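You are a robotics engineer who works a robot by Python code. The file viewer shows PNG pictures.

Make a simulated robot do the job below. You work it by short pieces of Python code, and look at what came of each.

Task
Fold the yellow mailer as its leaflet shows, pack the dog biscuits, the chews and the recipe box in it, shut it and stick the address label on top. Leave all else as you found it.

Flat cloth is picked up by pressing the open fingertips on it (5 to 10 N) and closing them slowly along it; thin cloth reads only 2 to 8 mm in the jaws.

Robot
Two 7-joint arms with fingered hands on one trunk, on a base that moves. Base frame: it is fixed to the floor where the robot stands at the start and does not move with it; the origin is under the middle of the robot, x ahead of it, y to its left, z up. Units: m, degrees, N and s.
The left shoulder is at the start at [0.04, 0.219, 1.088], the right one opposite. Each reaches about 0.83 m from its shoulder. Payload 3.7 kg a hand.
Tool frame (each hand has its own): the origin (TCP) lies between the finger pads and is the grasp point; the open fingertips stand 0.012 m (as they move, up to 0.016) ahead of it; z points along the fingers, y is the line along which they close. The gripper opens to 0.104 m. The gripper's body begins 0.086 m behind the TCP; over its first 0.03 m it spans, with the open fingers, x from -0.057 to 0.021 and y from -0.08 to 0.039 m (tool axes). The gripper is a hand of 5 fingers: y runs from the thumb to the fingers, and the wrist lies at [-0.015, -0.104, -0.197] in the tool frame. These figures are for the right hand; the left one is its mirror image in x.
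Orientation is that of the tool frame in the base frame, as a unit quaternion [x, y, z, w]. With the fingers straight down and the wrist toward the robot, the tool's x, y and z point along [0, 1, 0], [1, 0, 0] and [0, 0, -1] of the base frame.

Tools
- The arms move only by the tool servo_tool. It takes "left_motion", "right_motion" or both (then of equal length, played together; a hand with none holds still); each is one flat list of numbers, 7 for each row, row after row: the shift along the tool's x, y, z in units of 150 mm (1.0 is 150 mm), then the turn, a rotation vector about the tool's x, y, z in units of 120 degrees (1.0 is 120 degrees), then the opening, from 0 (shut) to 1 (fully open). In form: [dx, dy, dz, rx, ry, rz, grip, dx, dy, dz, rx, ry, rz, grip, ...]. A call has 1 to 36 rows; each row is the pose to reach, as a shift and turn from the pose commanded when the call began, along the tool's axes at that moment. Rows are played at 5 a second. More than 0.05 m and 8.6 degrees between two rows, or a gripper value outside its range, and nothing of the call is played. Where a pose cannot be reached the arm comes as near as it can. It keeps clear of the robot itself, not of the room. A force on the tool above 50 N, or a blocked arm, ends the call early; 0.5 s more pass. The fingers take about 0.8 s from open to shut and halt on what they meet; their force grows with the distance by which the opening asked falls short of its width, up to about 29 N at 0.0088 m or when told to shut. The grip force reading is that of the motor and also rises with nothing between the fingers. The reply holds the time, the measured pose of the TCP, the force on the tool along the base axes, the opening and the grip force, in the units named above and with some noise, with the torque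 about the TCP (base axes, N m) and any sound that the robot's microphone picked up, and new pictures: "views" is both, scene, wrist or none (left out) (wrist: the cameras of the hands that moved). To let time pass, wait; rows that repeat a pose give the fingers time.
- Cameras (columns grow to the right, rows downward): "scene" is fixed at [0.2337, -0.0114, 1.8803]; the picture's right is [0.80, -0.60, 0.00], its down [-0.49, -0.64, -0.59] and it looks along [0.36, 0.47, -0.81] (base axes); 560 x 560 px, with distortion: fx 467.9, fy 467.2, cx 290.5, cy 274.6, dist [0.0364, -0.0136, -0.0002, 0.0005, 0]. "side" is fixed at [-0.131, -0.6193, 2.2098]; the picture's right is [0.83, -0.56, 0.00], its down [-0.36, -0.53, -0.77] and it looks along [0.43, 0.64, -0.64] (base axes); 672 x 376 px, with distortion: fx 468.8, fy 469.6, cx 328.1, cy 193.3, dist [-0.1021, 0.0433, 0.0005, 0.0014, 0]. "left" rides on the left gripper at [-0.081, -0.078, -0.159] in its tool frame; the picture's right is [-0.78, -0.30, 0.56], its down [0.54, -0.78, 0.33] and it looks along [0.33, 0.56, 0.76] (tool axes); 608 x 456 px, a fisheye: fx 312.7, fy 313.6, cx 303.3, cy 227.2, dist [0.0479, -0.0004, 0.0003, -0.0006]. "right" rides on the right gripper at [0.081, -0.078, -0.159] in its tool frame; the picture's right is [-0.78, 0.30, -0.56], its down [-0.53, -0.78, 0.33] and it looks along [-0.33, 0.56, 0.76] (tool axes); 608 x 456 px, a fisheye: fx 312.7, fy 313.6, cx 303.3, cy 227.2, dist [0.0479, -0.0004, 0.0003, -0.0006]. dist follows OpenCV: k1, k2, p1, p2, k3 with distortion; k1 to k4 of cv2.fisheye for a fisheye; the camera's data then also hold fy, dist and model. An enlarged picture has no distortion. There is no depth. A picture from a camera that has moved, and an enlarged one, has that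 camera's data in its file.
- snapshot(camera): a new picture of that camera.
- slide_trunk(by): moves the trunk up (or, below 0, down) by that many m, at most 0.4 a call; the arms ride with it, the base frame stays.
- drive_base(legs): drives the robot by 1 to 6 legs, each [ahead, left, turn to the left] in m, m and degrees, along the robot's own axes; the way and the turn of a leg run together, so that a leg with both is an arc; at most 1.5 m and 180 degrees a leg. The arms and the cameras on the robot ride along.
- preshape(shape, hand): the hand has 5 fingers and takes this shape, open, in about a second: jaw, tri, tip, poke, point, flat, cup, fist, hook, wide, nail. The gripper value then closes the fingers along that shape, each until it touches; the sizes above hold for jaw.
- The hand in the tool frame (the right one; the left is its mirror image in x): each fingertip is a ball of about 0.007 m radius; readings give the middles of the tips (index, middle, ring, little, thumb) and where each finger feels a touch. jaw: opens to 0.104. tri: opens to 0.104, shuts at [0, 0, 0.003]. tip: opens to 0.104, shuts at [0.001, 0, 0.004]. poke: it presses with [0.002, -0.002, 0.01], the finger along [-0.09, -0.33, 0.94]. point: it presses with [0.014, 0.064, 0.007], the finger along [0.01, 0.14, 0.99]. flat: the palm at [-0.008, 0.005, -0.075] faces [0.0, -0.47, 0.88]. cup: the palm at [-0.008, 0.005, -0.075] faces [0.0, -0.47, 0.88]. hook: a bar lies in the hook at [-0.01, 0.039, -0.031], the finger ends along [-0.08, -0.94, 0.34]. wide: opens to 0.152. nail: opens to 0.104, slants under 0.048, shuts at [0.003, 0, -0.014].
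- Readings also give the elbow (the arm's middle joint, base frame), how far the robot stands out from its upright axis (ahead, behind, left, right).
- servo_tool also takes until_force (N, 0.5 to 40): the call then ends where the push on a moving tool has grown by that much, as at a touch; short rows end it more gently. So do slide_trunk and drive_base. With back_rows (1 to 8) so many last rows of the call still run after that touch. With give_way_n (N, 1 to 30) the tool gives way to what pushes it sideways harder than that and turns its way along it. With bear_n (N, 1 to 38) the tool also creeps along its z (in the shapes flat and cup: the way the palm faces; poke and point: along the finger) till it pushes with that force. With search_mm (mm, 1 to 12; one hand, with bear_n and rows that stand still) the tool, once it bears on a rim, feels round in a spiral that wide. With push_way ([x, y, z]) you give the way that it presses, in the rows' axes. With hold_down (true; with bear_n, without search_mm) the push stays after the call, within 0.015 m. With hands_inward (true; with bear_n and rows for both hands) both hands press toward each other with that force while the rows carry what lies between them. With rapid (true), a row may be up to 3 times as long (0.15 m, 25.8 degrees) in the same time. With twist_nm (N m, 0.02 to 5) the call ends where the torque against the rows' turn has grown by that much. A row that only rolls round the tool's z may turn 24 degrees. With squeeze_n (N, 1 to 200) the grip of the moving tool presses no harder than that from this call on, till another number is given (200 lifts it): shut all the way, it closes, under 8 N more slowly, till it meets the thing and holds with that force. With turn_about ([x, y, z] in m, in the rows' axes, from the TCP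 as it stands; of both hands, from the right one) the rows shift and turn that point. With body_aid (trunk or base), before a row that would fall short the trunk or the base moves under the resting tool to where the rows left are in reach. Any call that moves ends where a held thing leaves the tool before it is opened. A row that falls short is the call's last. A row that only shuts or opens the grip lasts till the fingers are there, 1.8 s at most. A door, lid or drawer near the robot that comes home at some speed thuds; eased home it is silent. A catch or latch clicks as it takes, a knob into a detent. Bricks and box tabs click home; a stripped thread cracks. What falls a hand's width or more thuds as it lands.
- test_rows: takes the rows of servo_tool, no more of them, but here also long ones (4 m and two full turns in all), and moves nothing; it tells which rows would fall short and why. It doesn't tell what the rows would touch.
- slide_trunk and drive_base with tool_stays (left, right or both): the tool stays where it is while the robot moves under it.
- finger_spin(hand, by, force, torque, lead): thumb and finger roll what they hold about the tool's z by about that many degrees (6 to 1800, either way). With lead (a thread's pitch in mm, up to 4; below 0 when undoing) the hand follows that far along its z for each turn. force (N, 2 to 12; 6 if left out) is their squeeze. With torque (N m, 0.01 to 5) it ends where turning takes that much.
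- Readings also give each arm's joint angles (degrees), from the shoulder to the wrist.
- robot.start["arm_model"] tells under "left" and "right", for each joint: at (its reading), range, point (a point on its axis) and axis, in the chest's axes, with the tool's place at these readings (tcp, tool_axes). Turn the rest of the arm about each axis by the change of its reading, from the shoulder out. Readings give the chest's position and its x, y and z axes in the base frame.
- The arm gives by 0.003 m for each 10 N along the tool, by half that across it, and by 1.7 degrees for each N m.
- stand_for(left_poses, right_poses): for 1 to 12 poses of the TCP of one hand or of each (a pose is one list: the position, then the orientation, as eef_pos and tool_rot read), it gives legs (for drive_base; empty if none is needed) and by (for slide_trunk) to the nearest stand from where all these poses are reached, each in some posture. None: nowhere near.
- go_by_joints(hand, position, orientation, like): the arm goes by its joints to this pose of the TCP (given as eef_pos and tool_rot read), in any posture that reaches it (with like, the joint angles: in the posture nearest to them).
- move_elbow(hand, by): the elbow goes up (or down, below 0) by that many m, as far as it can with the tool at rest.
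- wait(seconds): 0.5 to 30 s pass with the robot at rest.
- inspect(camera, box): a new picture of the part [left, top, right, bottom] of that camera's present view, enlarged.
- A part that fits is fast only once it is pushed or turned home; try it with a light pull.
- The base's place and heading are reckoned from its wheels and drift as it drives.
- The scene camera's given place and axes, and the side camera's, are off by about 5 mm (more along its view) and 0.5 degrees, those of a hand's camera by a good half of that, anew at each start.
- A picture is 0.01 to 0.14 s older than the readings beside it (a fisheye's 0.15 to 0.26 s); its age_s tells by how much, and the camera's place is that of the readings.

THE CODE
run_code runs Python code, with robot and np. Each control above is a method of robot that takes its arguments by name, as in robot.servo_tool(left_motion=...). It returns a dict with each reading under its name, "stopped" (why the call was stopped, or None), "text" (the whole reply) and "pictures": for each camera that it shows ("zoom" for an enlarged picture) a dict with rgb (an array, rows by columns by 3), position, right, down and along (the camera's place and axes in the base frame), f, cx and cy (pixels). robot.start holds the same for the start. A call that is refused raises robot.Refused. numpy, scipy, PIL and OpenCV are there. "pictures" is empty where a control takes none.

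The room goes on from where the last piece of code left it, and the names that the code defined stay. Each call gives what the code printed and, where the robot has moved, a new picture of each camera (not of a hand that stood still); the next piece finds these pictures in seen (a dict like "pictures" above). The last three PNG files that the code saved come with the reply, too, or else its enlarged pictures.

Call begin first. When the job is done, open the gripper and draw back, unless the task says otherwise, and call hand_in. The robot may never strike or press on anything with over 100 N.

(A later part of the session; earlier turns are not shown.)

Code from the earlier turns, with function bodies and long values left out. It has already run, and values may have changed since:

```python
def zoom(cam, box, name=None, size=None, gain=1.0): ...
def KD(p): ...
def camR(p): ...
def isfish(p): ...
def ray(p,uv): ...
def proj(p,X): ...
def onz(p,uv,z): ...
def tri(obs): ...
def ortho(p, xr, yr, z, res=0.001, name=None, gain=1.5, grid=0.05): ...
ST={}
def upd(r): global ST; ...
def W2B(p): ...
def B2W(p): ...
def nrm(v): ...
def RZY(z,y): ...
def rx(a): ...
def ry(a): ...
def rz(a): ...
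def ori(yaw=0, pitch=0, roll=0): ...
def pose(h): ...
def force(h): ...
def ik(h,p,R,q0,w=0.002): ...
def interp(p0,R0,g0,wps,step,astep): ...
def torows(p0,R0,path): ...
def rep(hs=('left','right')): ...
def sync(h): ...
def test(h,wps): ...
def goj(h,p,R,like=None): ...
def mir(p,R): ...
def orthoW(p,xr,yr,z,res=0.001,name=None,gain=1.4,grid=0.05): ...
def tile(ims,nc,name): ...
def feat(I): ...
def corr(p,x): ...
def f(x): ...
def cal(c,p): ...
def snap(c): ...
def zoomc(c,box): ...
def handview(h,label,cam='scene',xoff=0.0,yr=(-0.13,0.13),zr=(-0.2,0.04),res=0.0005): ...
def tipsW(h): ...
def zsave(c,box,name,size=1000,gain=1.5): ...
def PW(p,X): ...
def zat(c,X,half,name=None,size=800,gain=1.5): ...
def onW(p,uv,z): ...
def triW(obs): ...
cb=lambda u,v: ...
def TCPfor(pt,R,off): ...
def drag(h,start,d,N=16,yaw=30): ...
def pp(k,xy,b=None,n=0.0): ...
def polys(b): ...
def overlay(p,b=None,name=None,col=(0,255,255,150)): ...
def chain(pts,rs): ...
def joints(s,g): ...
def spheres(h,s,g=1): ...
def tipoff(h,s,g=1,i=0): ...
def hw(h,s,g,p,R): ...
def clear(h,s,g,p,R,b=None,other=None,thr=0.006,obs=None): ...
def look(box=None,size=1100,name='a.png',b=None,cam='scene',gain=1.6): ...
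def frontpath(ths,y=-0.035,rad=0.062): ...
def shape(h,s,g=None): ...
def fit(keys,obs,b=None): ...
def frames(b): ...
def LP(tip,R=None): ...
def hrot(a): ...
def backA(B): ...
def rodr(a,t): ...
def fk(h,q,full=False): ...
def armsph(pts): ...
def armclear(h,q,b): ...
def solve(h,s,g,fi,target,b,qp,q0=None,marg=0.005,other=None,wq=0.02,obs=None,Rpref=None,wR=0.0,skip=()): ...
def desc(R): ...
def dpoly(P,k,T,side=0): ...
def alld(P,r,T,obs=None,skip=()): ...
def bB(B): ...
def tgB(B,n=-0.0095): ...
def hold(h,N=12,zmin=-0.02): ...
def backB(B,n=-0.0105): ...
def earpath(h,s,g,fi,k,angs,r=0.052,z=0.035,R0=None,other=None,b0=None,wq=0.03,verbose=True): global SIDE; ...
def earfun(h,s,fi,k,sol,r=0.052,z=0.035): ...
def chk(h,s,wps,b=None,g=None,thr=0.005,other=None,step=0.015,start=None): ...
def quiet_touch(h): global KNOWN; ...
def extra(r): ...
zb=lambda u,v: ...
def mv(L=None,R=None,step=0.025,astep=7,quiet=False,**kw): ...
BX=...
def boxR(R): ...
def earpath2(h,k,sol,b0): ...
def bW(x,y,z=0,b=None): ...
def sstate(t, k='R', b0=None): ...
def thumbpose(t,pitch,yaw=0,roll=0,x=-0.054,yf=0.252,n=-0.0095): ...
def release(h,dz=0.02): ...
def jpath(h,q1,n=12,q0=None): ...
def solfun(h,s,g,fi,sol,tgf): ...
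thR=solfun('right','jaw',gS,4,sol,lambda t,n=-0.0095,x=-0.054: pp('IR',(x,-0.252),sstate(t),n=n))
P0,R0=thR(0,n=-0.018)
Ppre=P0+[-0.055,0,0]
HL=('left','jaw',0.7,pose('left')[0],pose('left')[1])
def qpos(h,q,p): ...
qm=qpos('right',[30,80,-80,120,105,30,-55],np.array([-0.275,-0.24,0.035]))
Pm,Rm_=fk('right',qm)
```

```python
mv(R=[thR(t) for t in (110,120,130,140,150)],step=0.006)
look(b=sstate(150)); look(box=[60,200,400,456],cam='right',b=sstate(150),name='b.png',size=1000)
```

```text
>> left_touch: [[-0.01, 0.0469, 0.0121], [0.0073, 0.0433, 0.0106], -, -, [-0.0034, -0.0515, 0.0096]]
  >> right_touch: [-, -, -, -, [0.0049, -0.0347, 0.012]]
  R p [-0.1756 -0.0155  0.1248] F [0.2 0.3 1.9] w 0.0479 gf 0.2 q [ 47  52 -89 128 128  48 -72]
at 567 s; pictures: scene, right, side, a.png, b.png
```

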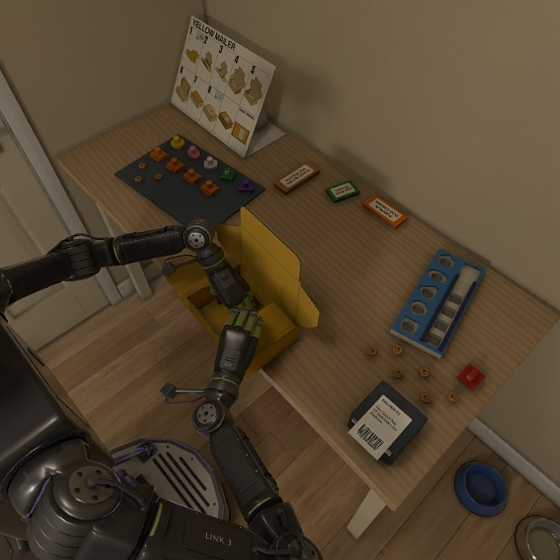

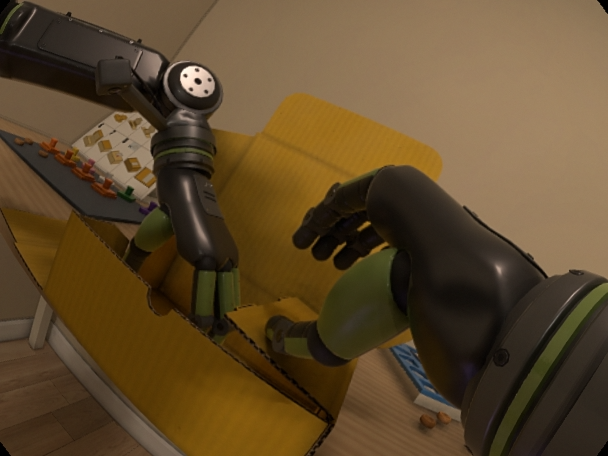

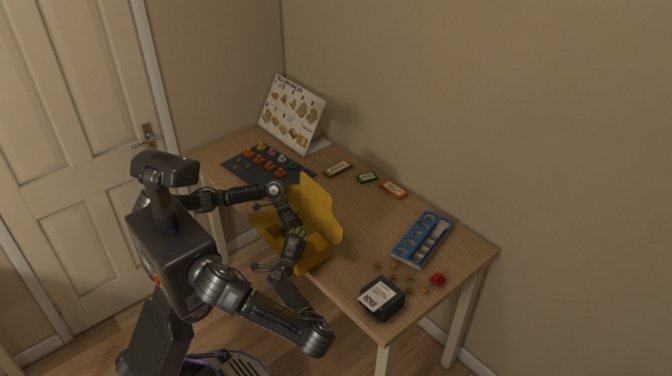

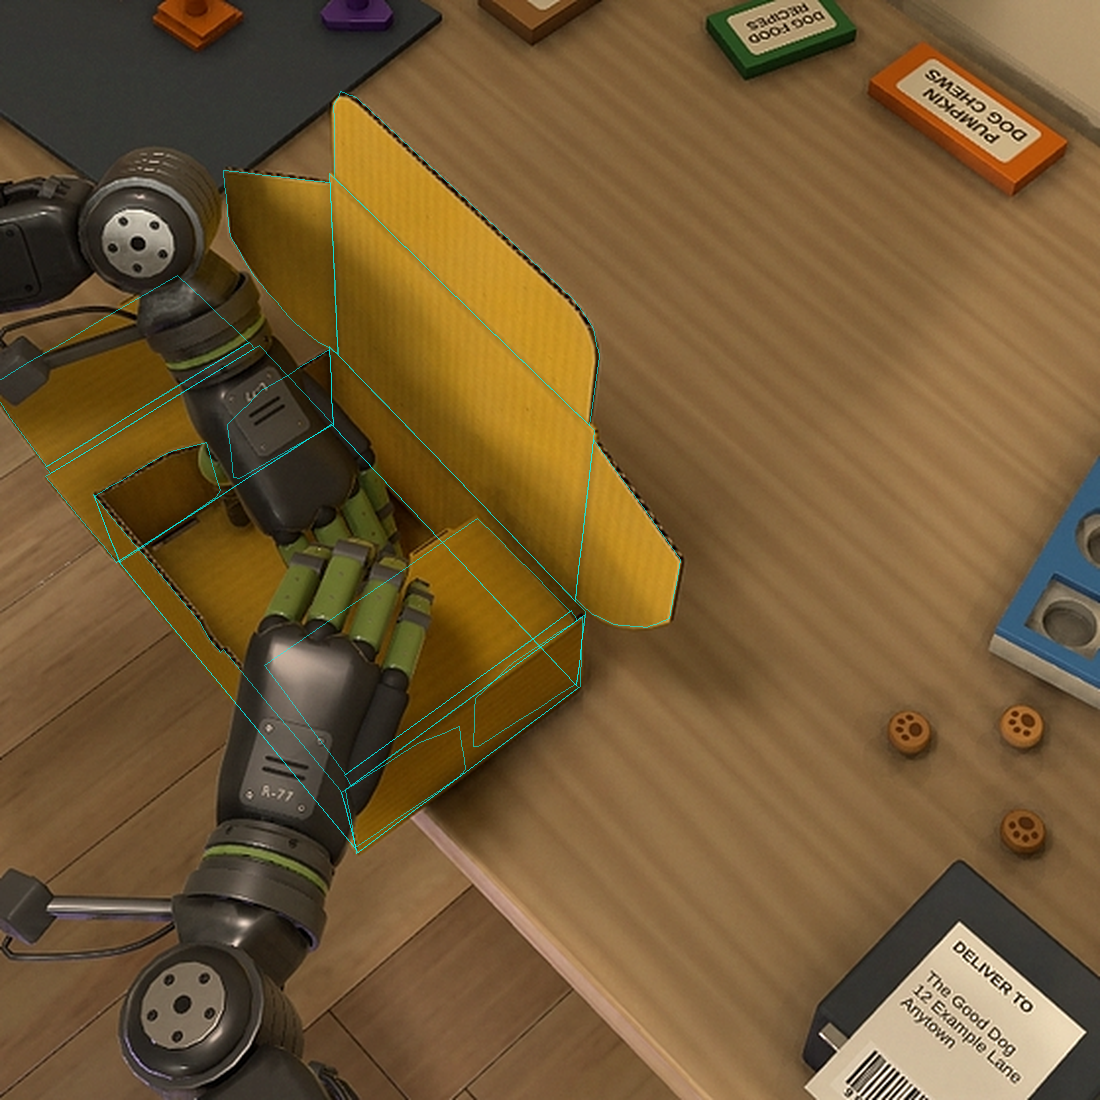

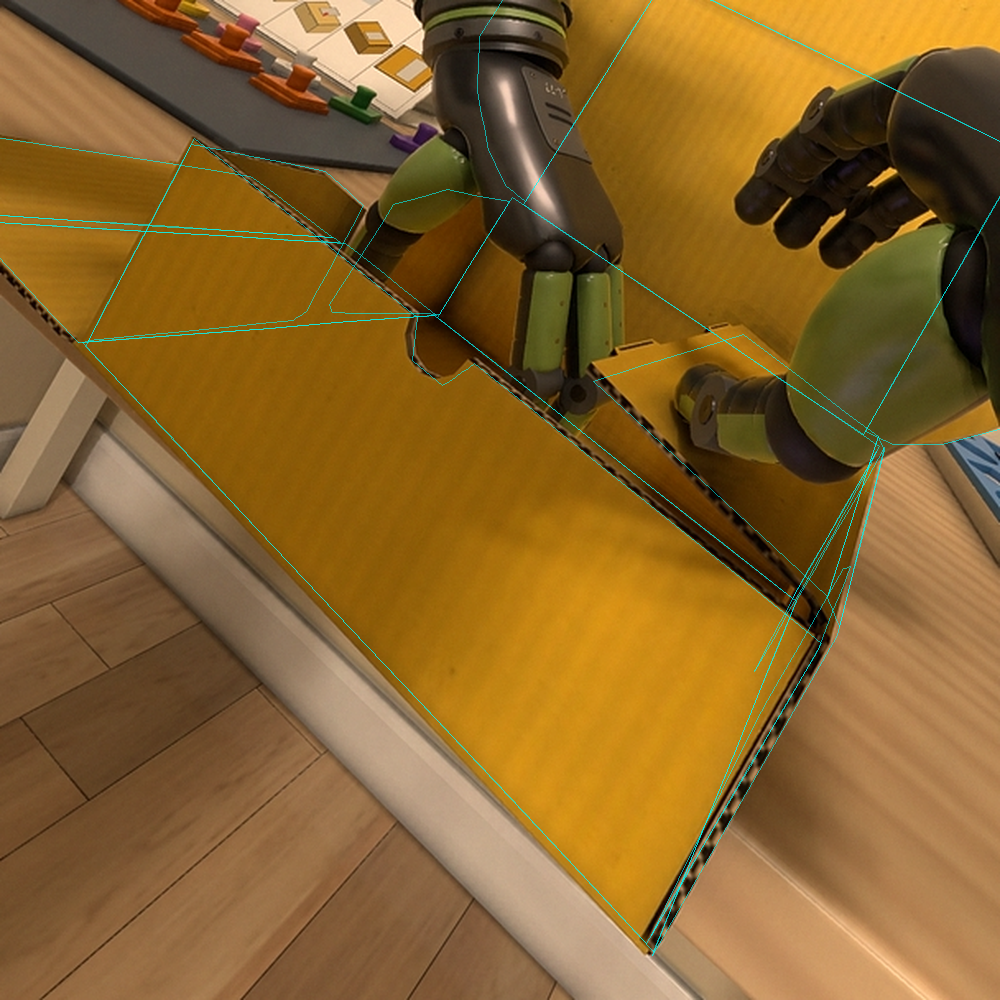

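```python
mv(R=[thR(t) for t in (158,165,170)],step=0.005)
look(box=[60,200,400,456],cam='right',b=sstate(170),name='b.png',size=1000)
mv(R=[thR(t) for t in (160,145,130,110,95)],step=0.008)
look(box=[60,200,400,456],cam='right',b=sstate(95),name='c.png',size=1000)
```

```text
>> left_touch: [[-0.0097, 0.0467, 0.0113], [0.0072, 0.0439, 0.0106], -, -, [-0.0049, -0.0514, 0.0097]]
  >> right_touch: [-, -, -, -, [-0.0062, -0.0339, 0.0105]]
  R p [-0.1727 -0.0115  0.1027] F [0.2 0.2 1.9] w 0.0477 gf 0.1 q [ 52  50 -91 128 143  47 -79]
  >> left_touch: [[-0.0097, 0.0476, 0.0109], [0.008, 0.0436, 0.0112], -, -, [-0.0038, -0.0511, 0.0106]]
  R p [-0.1831 -0.0552  0.1661] F [-0.8 -0.1 -0.8] w 0.0478 gf 0.0 q [ 40  58 -85 128 104  52 -56]
at 571 s; pictures: scene, right, side, b.png, c.png
```

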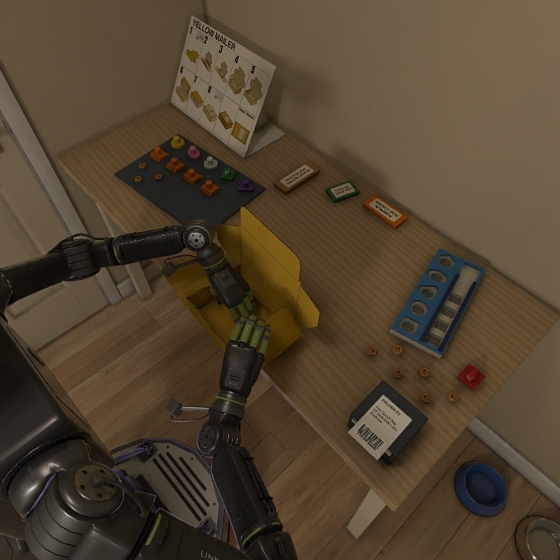

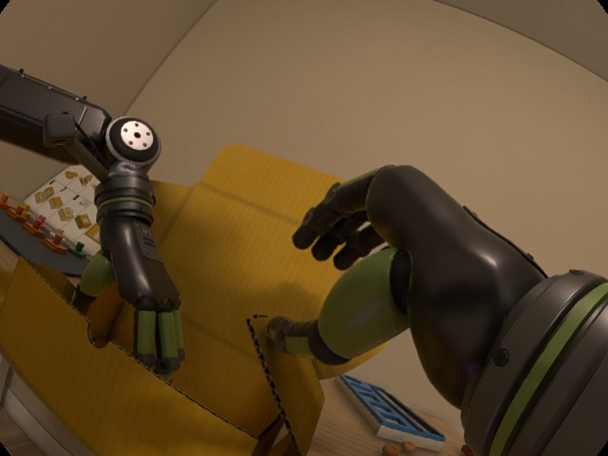

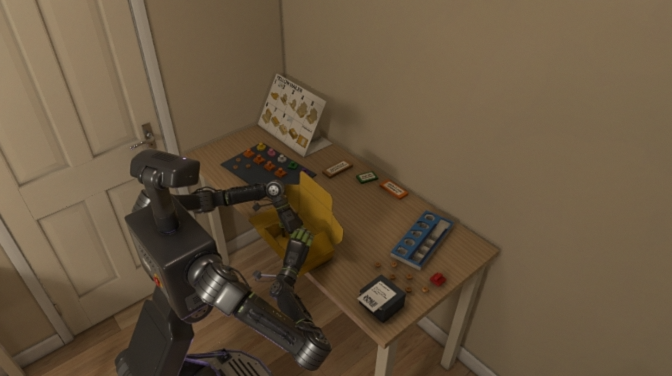

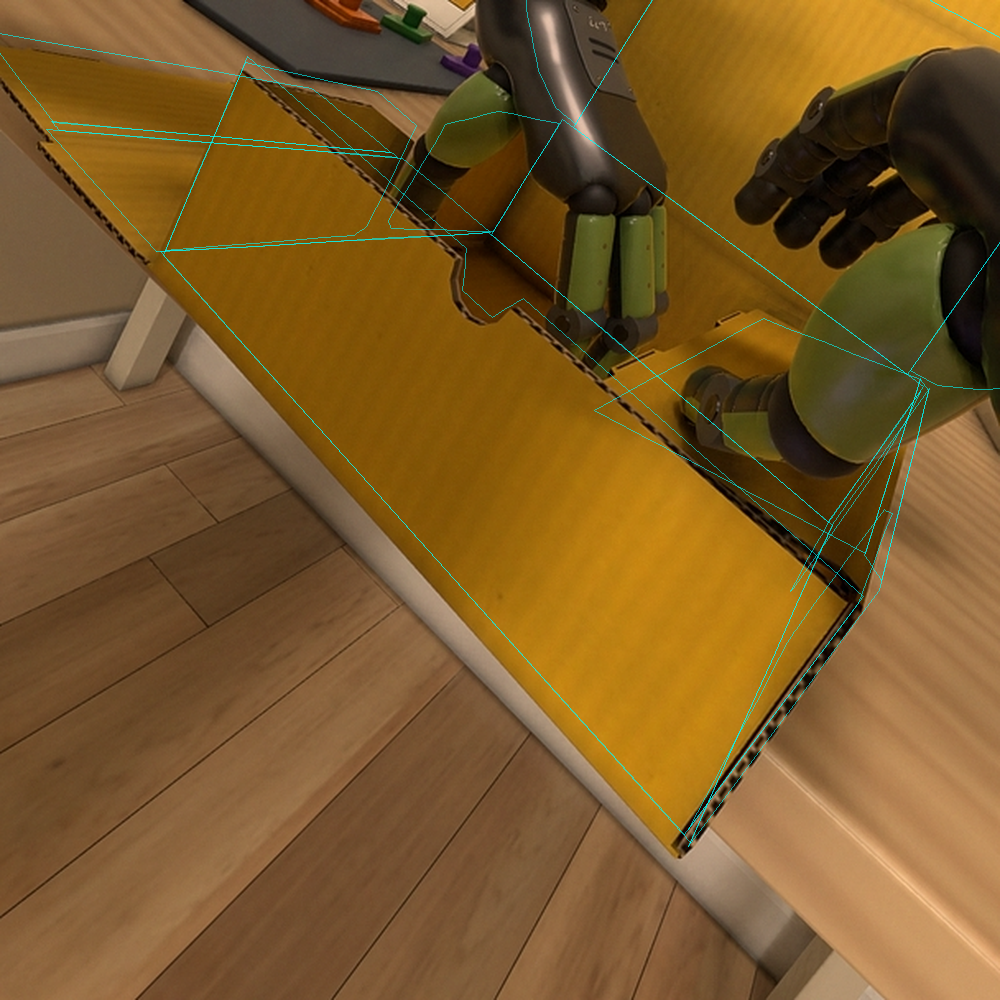

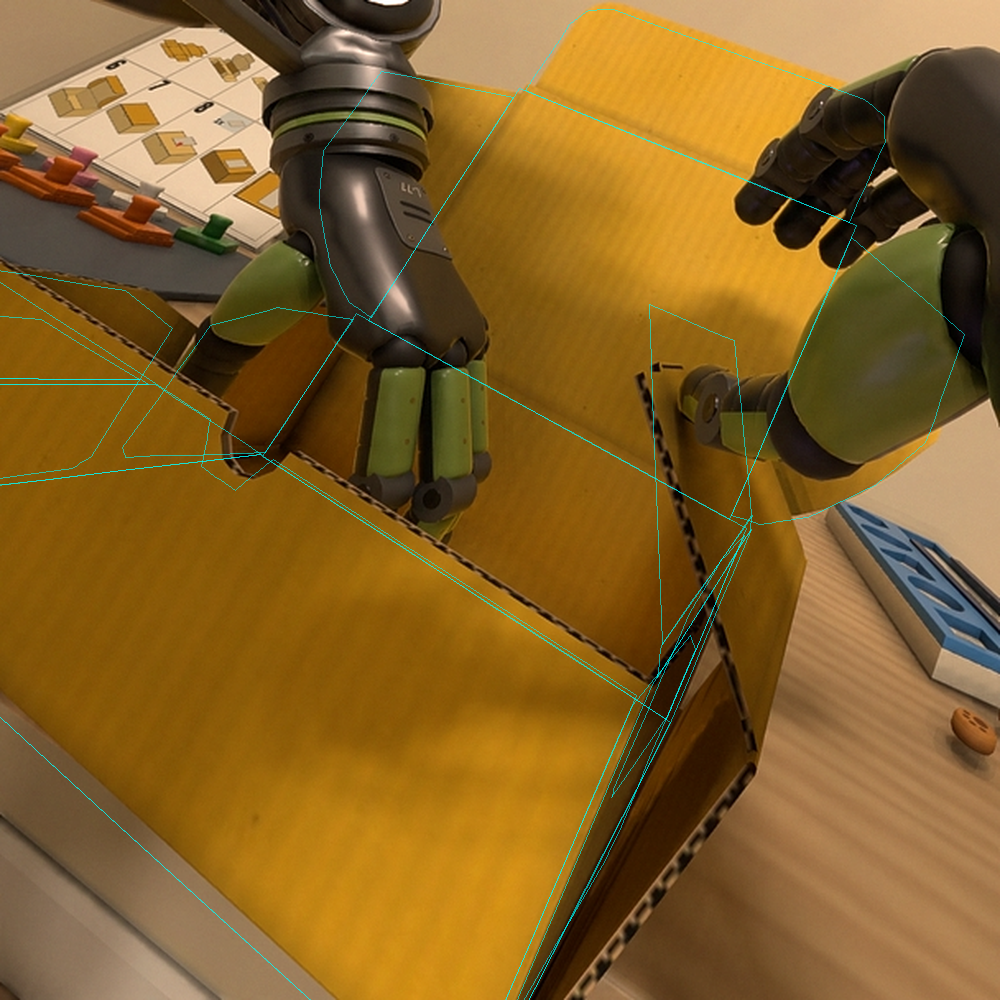

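```python
mv(R=[thR(80),(thR(70)[0]+[-0.02,-0.01,0.0],thR(70)[1])],step=0.01)
upd(robot.wait(seconds=0.6))
b=dict(BX,OR=68,SR=45,IR=15)
p1=look(b=b); p2=look(box=[20,180,400,456],cam='right',b=b,name='b.png',size=1000)
```

```text
>> left_touch: [[-0.0102, 0.047, 0.0108], [0.008, 0.0428, 0.0107], -, -, [-0.0043, -0.0513, 0.0103]]
  R p [-0.2073 -0.118   0.1641] F [-0.1  0.1  0. ] w 0.0478 gf 0.1 q [ 36  68 -88 131  93  60 -48]
at 574 s; pictures: scene, right, side, a.png, b.png
```

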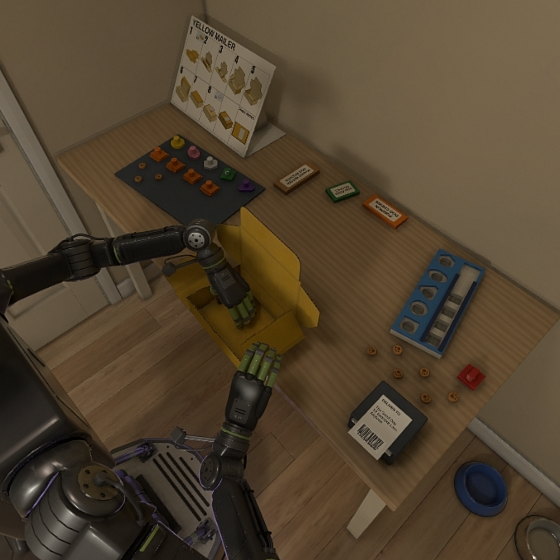

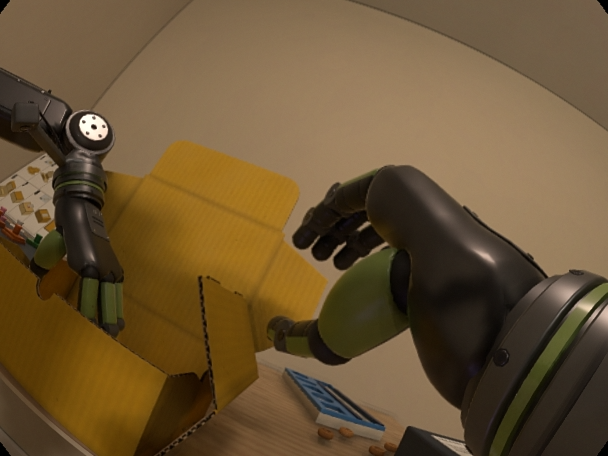

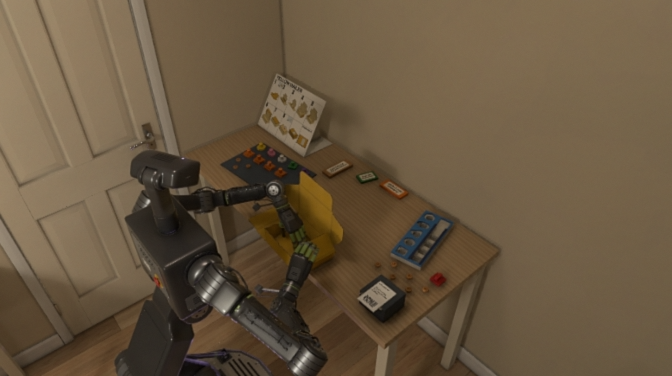

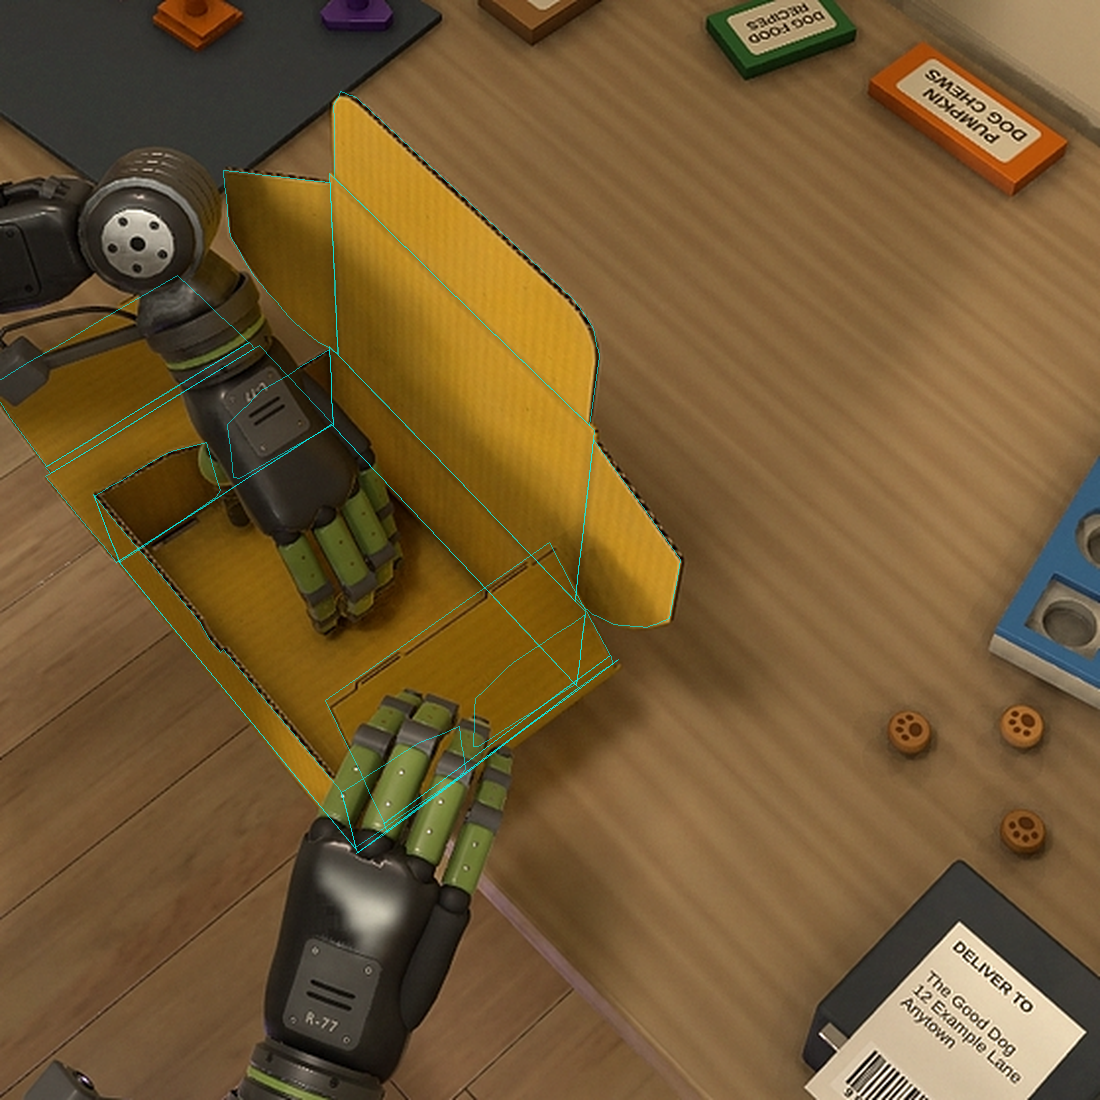

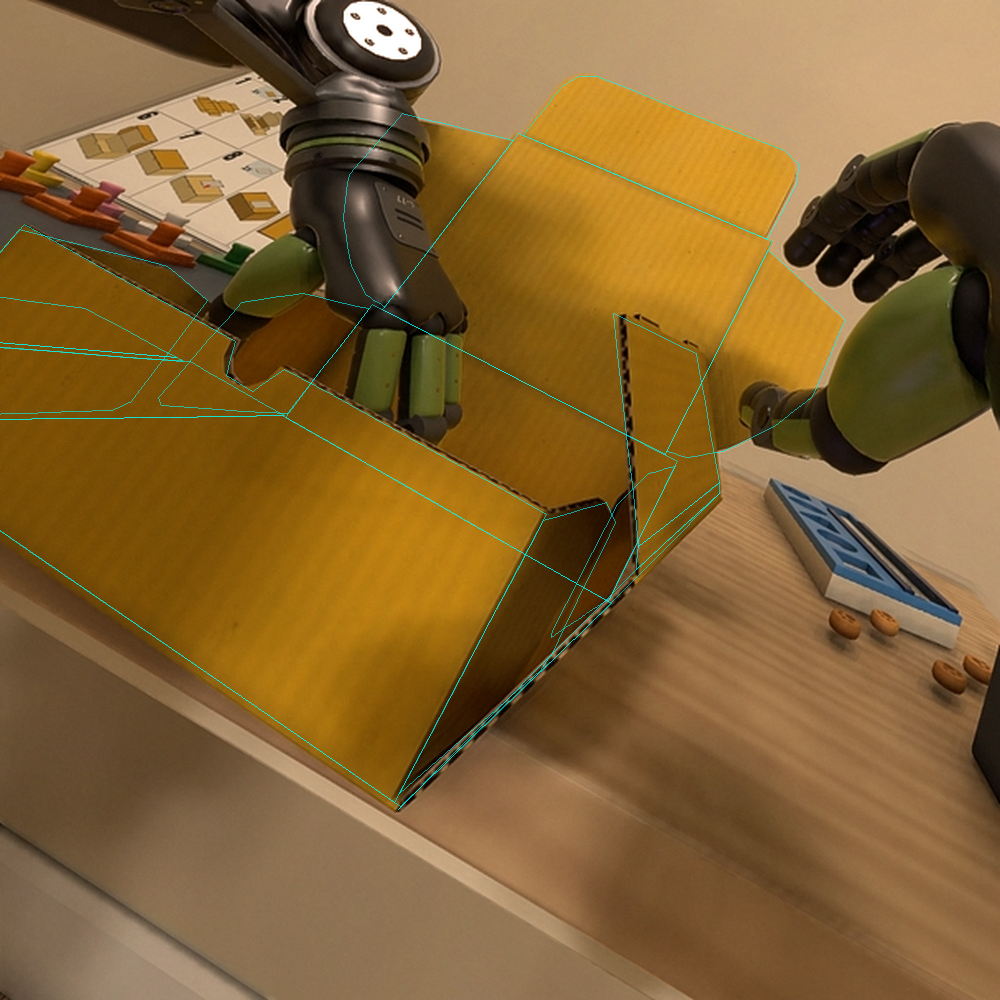

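```python
BX.update(OR=66,SR=42,IR=17)
def rstate(O,phi,k='R',b0=None):
    b=dict(b0 or BX); b['O'+k]=O; S=min(90,phi*0.65); b['S'+k]=S; b['I'+k]=phi-S; return b
def pinch(O,phi,d,zt,k='R',h='right',xc=-0.010,nf=-0.0085,nt=-0.0085,yawoff=0,b0=None):
    sy=1 if k=='L' else -1; b=rstate(O,phi,k,b0)
    F=pp('I'+k,(xc,sy*(0.202+d)),b,n=nf); T=pp('O'+k,(xc,sy*(0.1175+zt)),b,n=nt)
    v=F-T; L=np.linalg.norm(v); g=np.interp(L,[0.016,0.057,0.118],[0,0.4,1]) if L<0.118 else 1.0
    pit=np.degrees(np.arctan2(v[2],np.hypot(v[0],v[1]))); R=ori(b['yaw']-sy*90+yawoff,pit)
    return (F+T)/2-R[:,2]*0.0035,R,float(g),b,pit,L
q=np.array([60,60,-80,90,120,-40,-50.])
ST2=[(66,59,0.05,0.03,-0.02,-0.02),(66,59,0.05,0.03,-0.0085,-0.012),(78,75,0.05,0.035,-0.0085,-0.011),(90,90,0.05,0.04,-0.0085,-0.0095),(90,110,0.05,0.04,-0.0085,-0.0085),(90,130,0.052,0.038,-0.0085,-0.0085),(90,150,0.052,0.034,-0.0085,-0.0085),(90,165,0.052,0.03,-0.0085,-0.0085),(90,180,0.052,0.027,-0.0085,-0.0085)]
for O,phi,d,zt,nf,nt in ST2:
    P,R,g,b,pit,L=pinch(O,phi,d,zt,nf=nf,nt=nt); q,e,_=ik('right',P,R,q)
    print(O,phi,P,round(pit),round(g,2),q.round(),round(e*1000,1),clear('right','jaw',g,P,R,b,other=HL,thr=0.004),armclear('right',q,b))
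```

```text
66 59 [-0.1511 -0.1077  0.077 ] 84 0.93 [  30.   27.  -33.   50.  161.  -92. -111.] 0.0 [('table', 'wrist', -50), ('disp', 'wrist', -46)] ('table', 7, -48)
66 59 [-0.1506 -0.0993  0.0754] 82 0.84 [  30.   27.  -33.   52.  160.  -90. -111.] 0.0 [('table', 'wrist', -50), ('disp', 'wrist', -50), ('IR', 'idxT', 0), ('IR', 'midT', 0), ('IR', 'ringT', 4)] ('disp', 7, -43)
78 75 [-0.1493 -0.078   0.0757] 60 0.75 [  32.   37.  -39.   72.  147.  -70. -100.] 0.0 [('disp', 'wrist', -39), ('IR', 'idxT', 0), ('IR', 'midT', 0), ('OR', 'thbT', 3), ('IR', 'ringT', 4)] ('disp', 7, -33)
90 90 [-0.1482 -0.0593  0.0698] 38 0.64 [ 41.  43. -50.  85. 128. -57. -80.] 0.0 [('EFR', 'thbT', 0), ('IR', 'idxT', 0), ('IR', 'midT', 0), ('OR', 'thbT', 2), ('IR', 'ringT', 4)] ('disp', 6, 49)
90 110 [-0.1482 -0.058   0.0608] 26 0.54 [ 48.  43. -57.  89. 117. -55. -68.] 0.0 [('EFR', 'thbT', -1), ('IR', 'midT', -1), ('IR', 'idxT', 0), ('OR', 'thbT', 1), ('IR', 'ringT', 3)] ('disp', 6, 82)
90 130 [-0.1482 -0.0594  0.0505] 13 0.44 [ 56.  42. -64.  91. 104. -57. -54.] 0.0 [('EFR', 'thbT', -1), ('IR', 'midT', -1), ('IR', 'idxT', 0), ('OR', 'thbT', 1), ('IR', 'ringT', 3)] ('DR', 7, 67)
90 150 [-0.1486 -0.0648  0.0413] 4 0.31 [ 60.  40. -68.  92.  96. -61. -47.] 0.0 [('EFR', 'thbT', -1), ('IR', 'midT', -1), ('OR', 'thbT', 0), ('IR', 'idxT', 0), ('IR', 'ringT', 2)] ('DR', 7, 57)
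90 165 [-0.1489 -0.0704  0.0357] 1 0.2 [ 61.  40. -70.  92.  94. -63. -44.] 0.0 [('EFR', 'thbT', -2), ('IR', 'midT', -2), ('IR', 'idxT', -1), ('OR', 'thbT', 0), ('IR', 'ringT', 0)] ('DR', 7, 55)
90 180 [-0.1493 -0.0769  0.0322] -1 0.07 [ 62.  40. -71.  92.  92. -64. -44.] 0.0 [('EFR', 'thbT', -2), ('IR', 'midT', -2), ('OR', 'thbT', -1), ('IR', 'ringT', -1), ('IR', 'idxT', -1), ('EBR', 'ringT', 0), ('IR', 'litT', 0), ('EBR', 'midT', 1), ('EBR', 'litT', 2), ('IR', 'lit', 2), ('EFR', 'thb', 3), ('IR', 'idx', 3), ('OR', 'midT', 4)] ('DR', 7, 55)
at 574 s; pictures: none, as the robot has not moved
```

```python
def fpush(O,phi,d,pit,g,k='R',h='right',xc=-0.010,nf=-0.0085,yawoff=0,b0=None):
    sy=1 if k=='L' else -1; b=rstate(O,phi,k,b0); F=pp('I'+k,(xc,sy*(0.202+d)),b,n=nf); R=ori(b['yaw']-sy*90+yawoff,pit)
    o=tipoff(h,'jaw',g,1).copy(); o[0]=0
    return F-R@o,R,g,b
A2=[fpush(66,59,0.05,38,0.9,nf=-0.03),fpush(66,59,0.05,38,0.9),fpush(78,72,0.05,38,0.85),fpush(88,82,0.05,38,0.75)]
q=np.array([41,43,-50,85,128,-57,-80.])
for P,R,g,b in A2:
    q,e,_=ik('right',P,R,q); print(P,q.round(),round(e*1000,1),clear('right','jaw',g,P,R,b,other=HL,thr=0.012),armclear('right',q,b))
Pa,Ra=A2[0][0]+[-0.06,-0.01,0.04],A2[0][1]
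qa,e,_=ik('right',Pa,Ra,[45,60,-60,95,128,-40,-70]); print(qa.round(),e)
w1=jpath('right',qa); print([p.round(3).tolist() for p,R in w1]); chk('right','jaw',w1,other=HL,thr=0.015)
```

```text
[-0.1537 -0.1509  0.1078] [ 41.  53. -44.  84. 136. -67. -83.] 0.0 [] ('disp', 7, 82)
[-0.1526 -0.1333  0.0955] [ 41.  51. -45.  84. 134. -65. -83.] 0.0 [('IR', 'midT', 0), ('IR', 'idxT', 2), ('IR', 'ringT', 4), ('IR', 'mid', 12)] ('disp', 7, 70)
[-0.1504 -0.0964  0.0878] [ 41.  47. -47.  86. 131. -61. -81.] 0.0 [('IR', 'midT', 0), ('IR', 'idxT', 1), ('IR', 'ringT', 5)] ('disp', 7, 62)
[-0.1488 -0.0687  0.0763] [ 41.  44. -49.  86. 129. -58. -80.] 0.0 [('IR', 'midT', 0), ('IR', 'idxT', 1), ('IR', 'ringT', 5)] ('disp', 6, 53)
[ 42.  68. -50. 101. 147. -59. -84.] 3.2164596931533725e-06
[[-0.193, -0.115, 0.138], [-0.18, -0.114, 0.115], [-0.17, -0.115, 0.096], [-0.164, -0.118, 0.081], [-0.161, -0.122, 0.07], [-0.161, -0.126, 0.065], [-0.164, -0.13, 0.065], [-0.17, -0.134, 0.072], [-0.178, -0.139, 0.083], [-0.188, -0.145, 0.101], [-0.2, -0.152, 0.122], [-0.214, -0.161, 0.148]]
chk [((-8, 7), ('IR', 'idxT')), ((-7, 9), ('IR', 'midT')), ((-6, 9), ('IR', 'idx')), ((-6, 9), ('SR', 'midT')), ((-3, 11), ('SR', 'idxT')), ((-2, 10), ('OR', 'midT')), ((-1, 9), ('IR', 'mid')), ((2, 10), ('OR', 'idxT'))]
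at 574 s; pictures: none, as the robot has not moved
```

```python
def jplan(h,q1,vias,s='jaw',other=None,b=None,thr=0.015,q0=None):
    q0=np.array(ST[h+'_joint angles'] if q0 is None else q0,float); q1=np.array(q1,float); n=len(vias)+1
    Q=[qpos(h,q0+(q1-q0)*(i+1)/n,np.array(v,float)) for i,v in enumerate(vias)]+[q1]
    w=[]; qp=q0
    for q in Q: w+=jpath(h,q,8,q0=qp); qp=q; print(q.round(),fk(h,q)[0])
    print('z',round(min(p[2] for p,R in w),3),round(max(p[2] for p,R in w),3),'arm',min([armclear(h,qa_+(qb_-qa_)*t,b or BX) for qa_,qb_ in zip([q0]+Q[:-1],Q) for t in (0.33,0.66,1)],key=lambda o:o[2]))
    chk(h,s,w,other=other,b=b,thr=thr,start=fk(h,q0)); return Q
def jgo(h,Q):
    for q in Q:
        P,R=fk(h,q); goj(h,P,R,like=q)
Q=jplan('right',qa,[(-0.20,-0.17,0.14)],other=HL)
```

```text
[ 45.  86. -69. 130. 120.   1. -66.] [-0.2  -0.17  0.14]
[ 42.  68. -50. 101. 147. -59. -84.] [-0.2137 -0.1609  0.1478]
z 0.117 0.155 arm ('disp', 7, 130)
chk []
at 574 s; pictures: none, as the robot has not moved
```

```python
Q=jplan('right',qa,[(-0.20,-0.16,0.145),(-0.205,-0.17,0.14)],other=HL)
MUTE=['left_touch']
jgo('right',Q)
mv(R=[(Pa,Ra,0.9,3),(A2[0][0],A2[0][1],0.9)],step=0.015)
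look()
```

```text
[ 42.  84. -75. 134. 111.  21. -60.] [-0.2   -0.16   0.145]
[ 46.  83. -63. 124. 129. -19. -72.] [-0.205 -0.17   0.14 ]
[ 42.  68. -50. 101. 147. -59. -84.] [-0.2137 -0.1609  0.1478]
z 0.132 0.159 arm ('disp', 7, 130)
chk []
  >> left_touch: [[-0.0106, 0.0474, 0.011], [0.0081, 0.0434, 0.0116], -, -, [-0.0045, -0.0507, 0.01]]
  R p [-0.1997 -0.1612  0.1457] F [0.8 0.3 0.2] w 0.0478 gf 0.1 q [ 45  85 -79 134 109  21 -58]
  >> left_touch: [[-0.0097, 0.0468, 0.0105], [0.0083, 0.0426, 0.0106], -, -, [-0.0038, -0.051, 0.0107]]
  R p [-0.2052 -0.1718  0.1407] F [ 0.6 -0.4  0.4] w 0.0478 gf 0.2 q [ 45  84 -62 124 131 -20 -74]
  >> left_touch: [[-0.0099, 0.0473, 0.0103], [0.0084, 0.0432, 0.0112], -, -, [-0.0044, -0.051, 0.0101]]
  R p [-0.2126 -0.1609  0.1488] F [ 0.2  0.1 -0.1] w 0.0478 gf 0.1 q [ 38  67 -46 101 145 -60 -83]
  >> left_touch: [[-0.0102, 0.0471, 0.0106], [0.0084, 0.0429, 0.011], -, -, [-0.004, -0.0507, 0.0096]]
  R p [-0.1533 -0.1506  0.106 ] F [ 0.4 -0.2  0. ] w 0.0919 gf 0.0 q [ 43  54 -48  84 139 -66 -85]
at 581 s; pictures: scene, right, side, a.png
```

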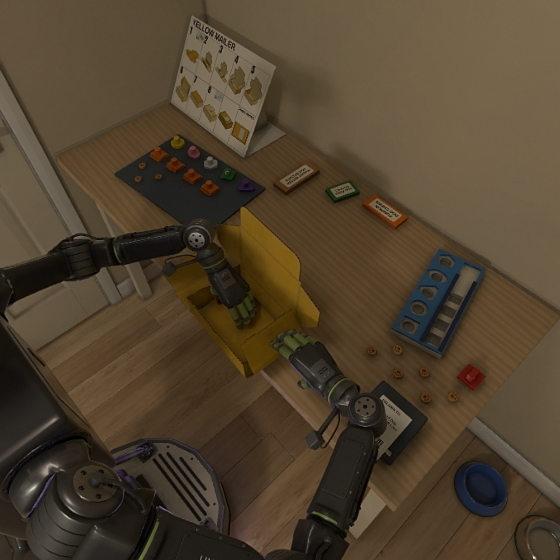

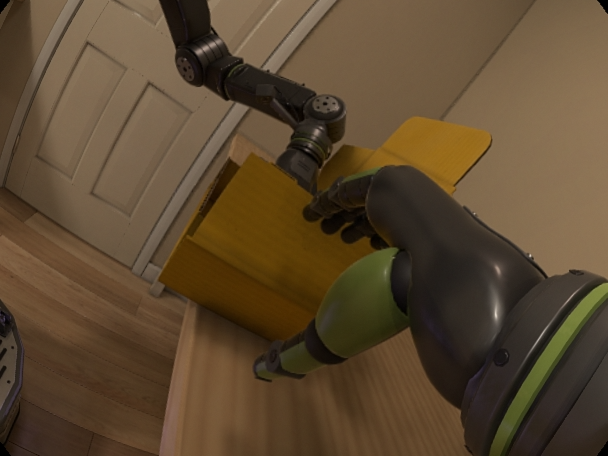

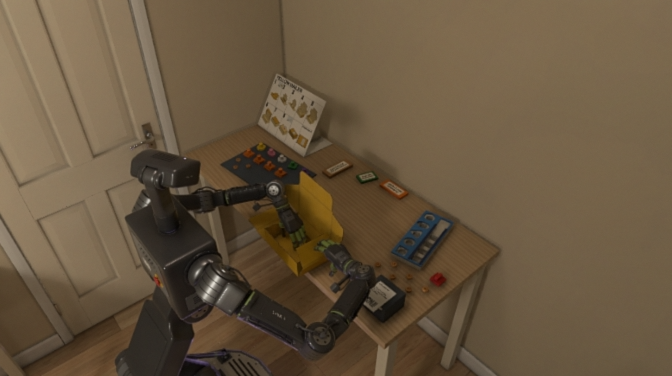

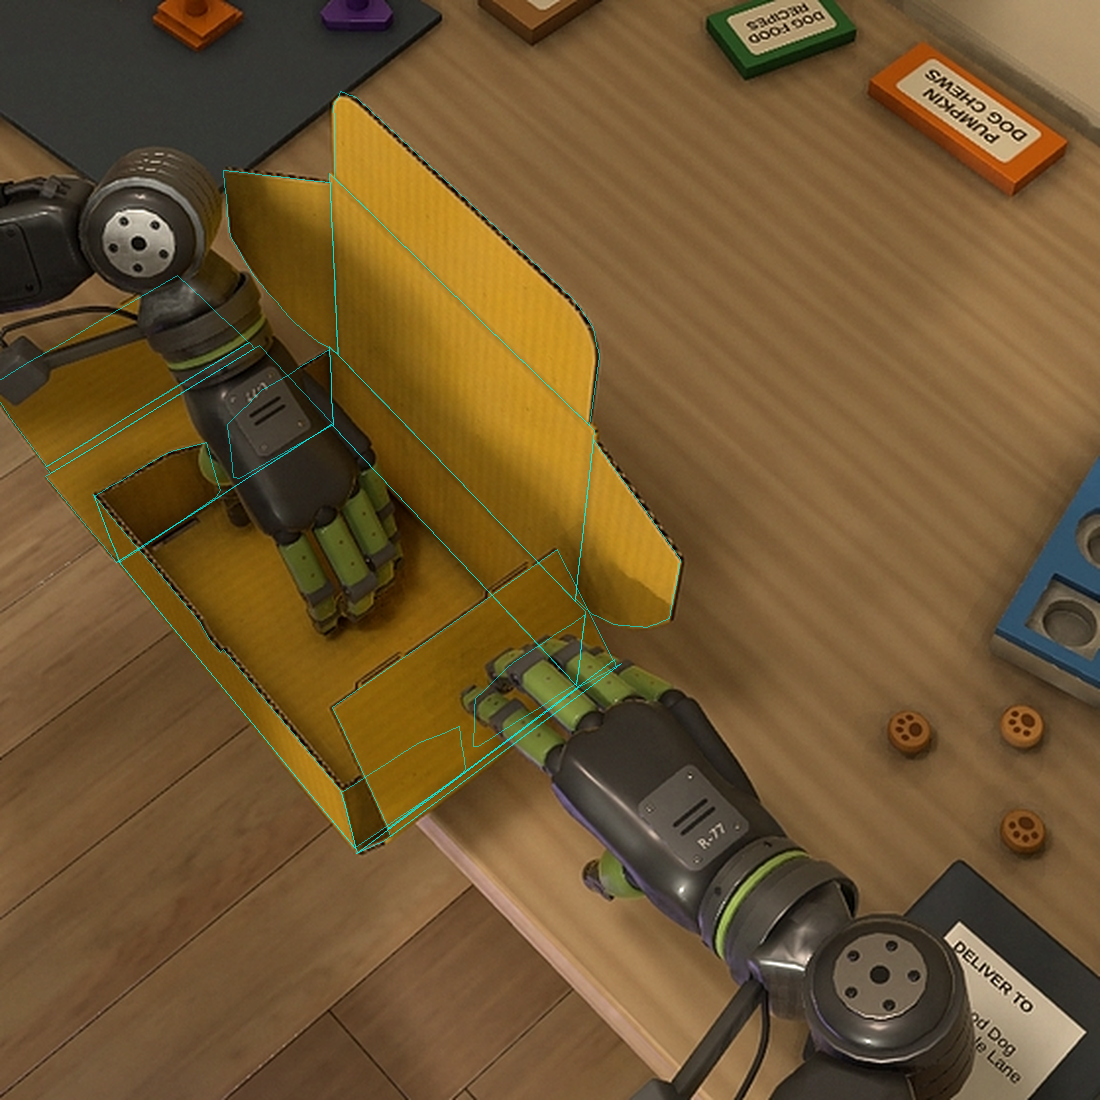

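```python
mv(R=[x[:3] for x in A2[1:]],step=0.007)
w=[pinch(*s[:4],nf=s[4],nt=s[5])[:3]+(4,) for s in ST2[3:6]]
mv(R=w,step=0.005,astep=4)
print(ST.get('right_touch'))
upd(robot.wait(seconds=0.5))
b=rstate(90,130); look(b=b); look(box=[120,100,420,400],cam='right',b=b,name='b.png',size=900); look(box=[130,60,380,260],cam='left',b=b,name='c.png',size=900)
```

```text
>> left_touch: [[-0.0104, 0.0468, 0.0113], [0.0073, 0.0421, 0.0111], -, -, [-0.0038, -0.0514, 0.0103]]
  >> right_touch: [-, [-0.0109, 0.0462, 0.0115], -, -, -]
  R p [-0.1491 -0.0694  0.0764] F [-0.6 -0.4  0.5] w 0.0780 gf 0.2 q [ 43  46 -53  86 133 -56 -82]
  >> left_touch: [[-0.0097, 0.0465, 0.0103], [0.0084, 0.043, 0.0105], -, -, [-0.0035, -0.0506, 0.0094]]
  >> right_touch: [[0.0057, 0.0243, 0.007], [-0.0124, 0.0257, 0.0104], -, -, [0.0003, -0.0223, 0.0038]]
  R p [-0.1482 -0.0602  0.0516] F [ 0.2 -2.1  4.6] w 0.0439 gf 2.8 q [ 60  44 -70  92 108 -54 -55]
[[0.0057, 0.0243, 0.007], [-0.0124, 0.0257, 0.0104], None, None, [0.0003, -0.0223, 0.0038]]
at 588 s; pictures: scene, right, side, a.png, b.png, c.png
```

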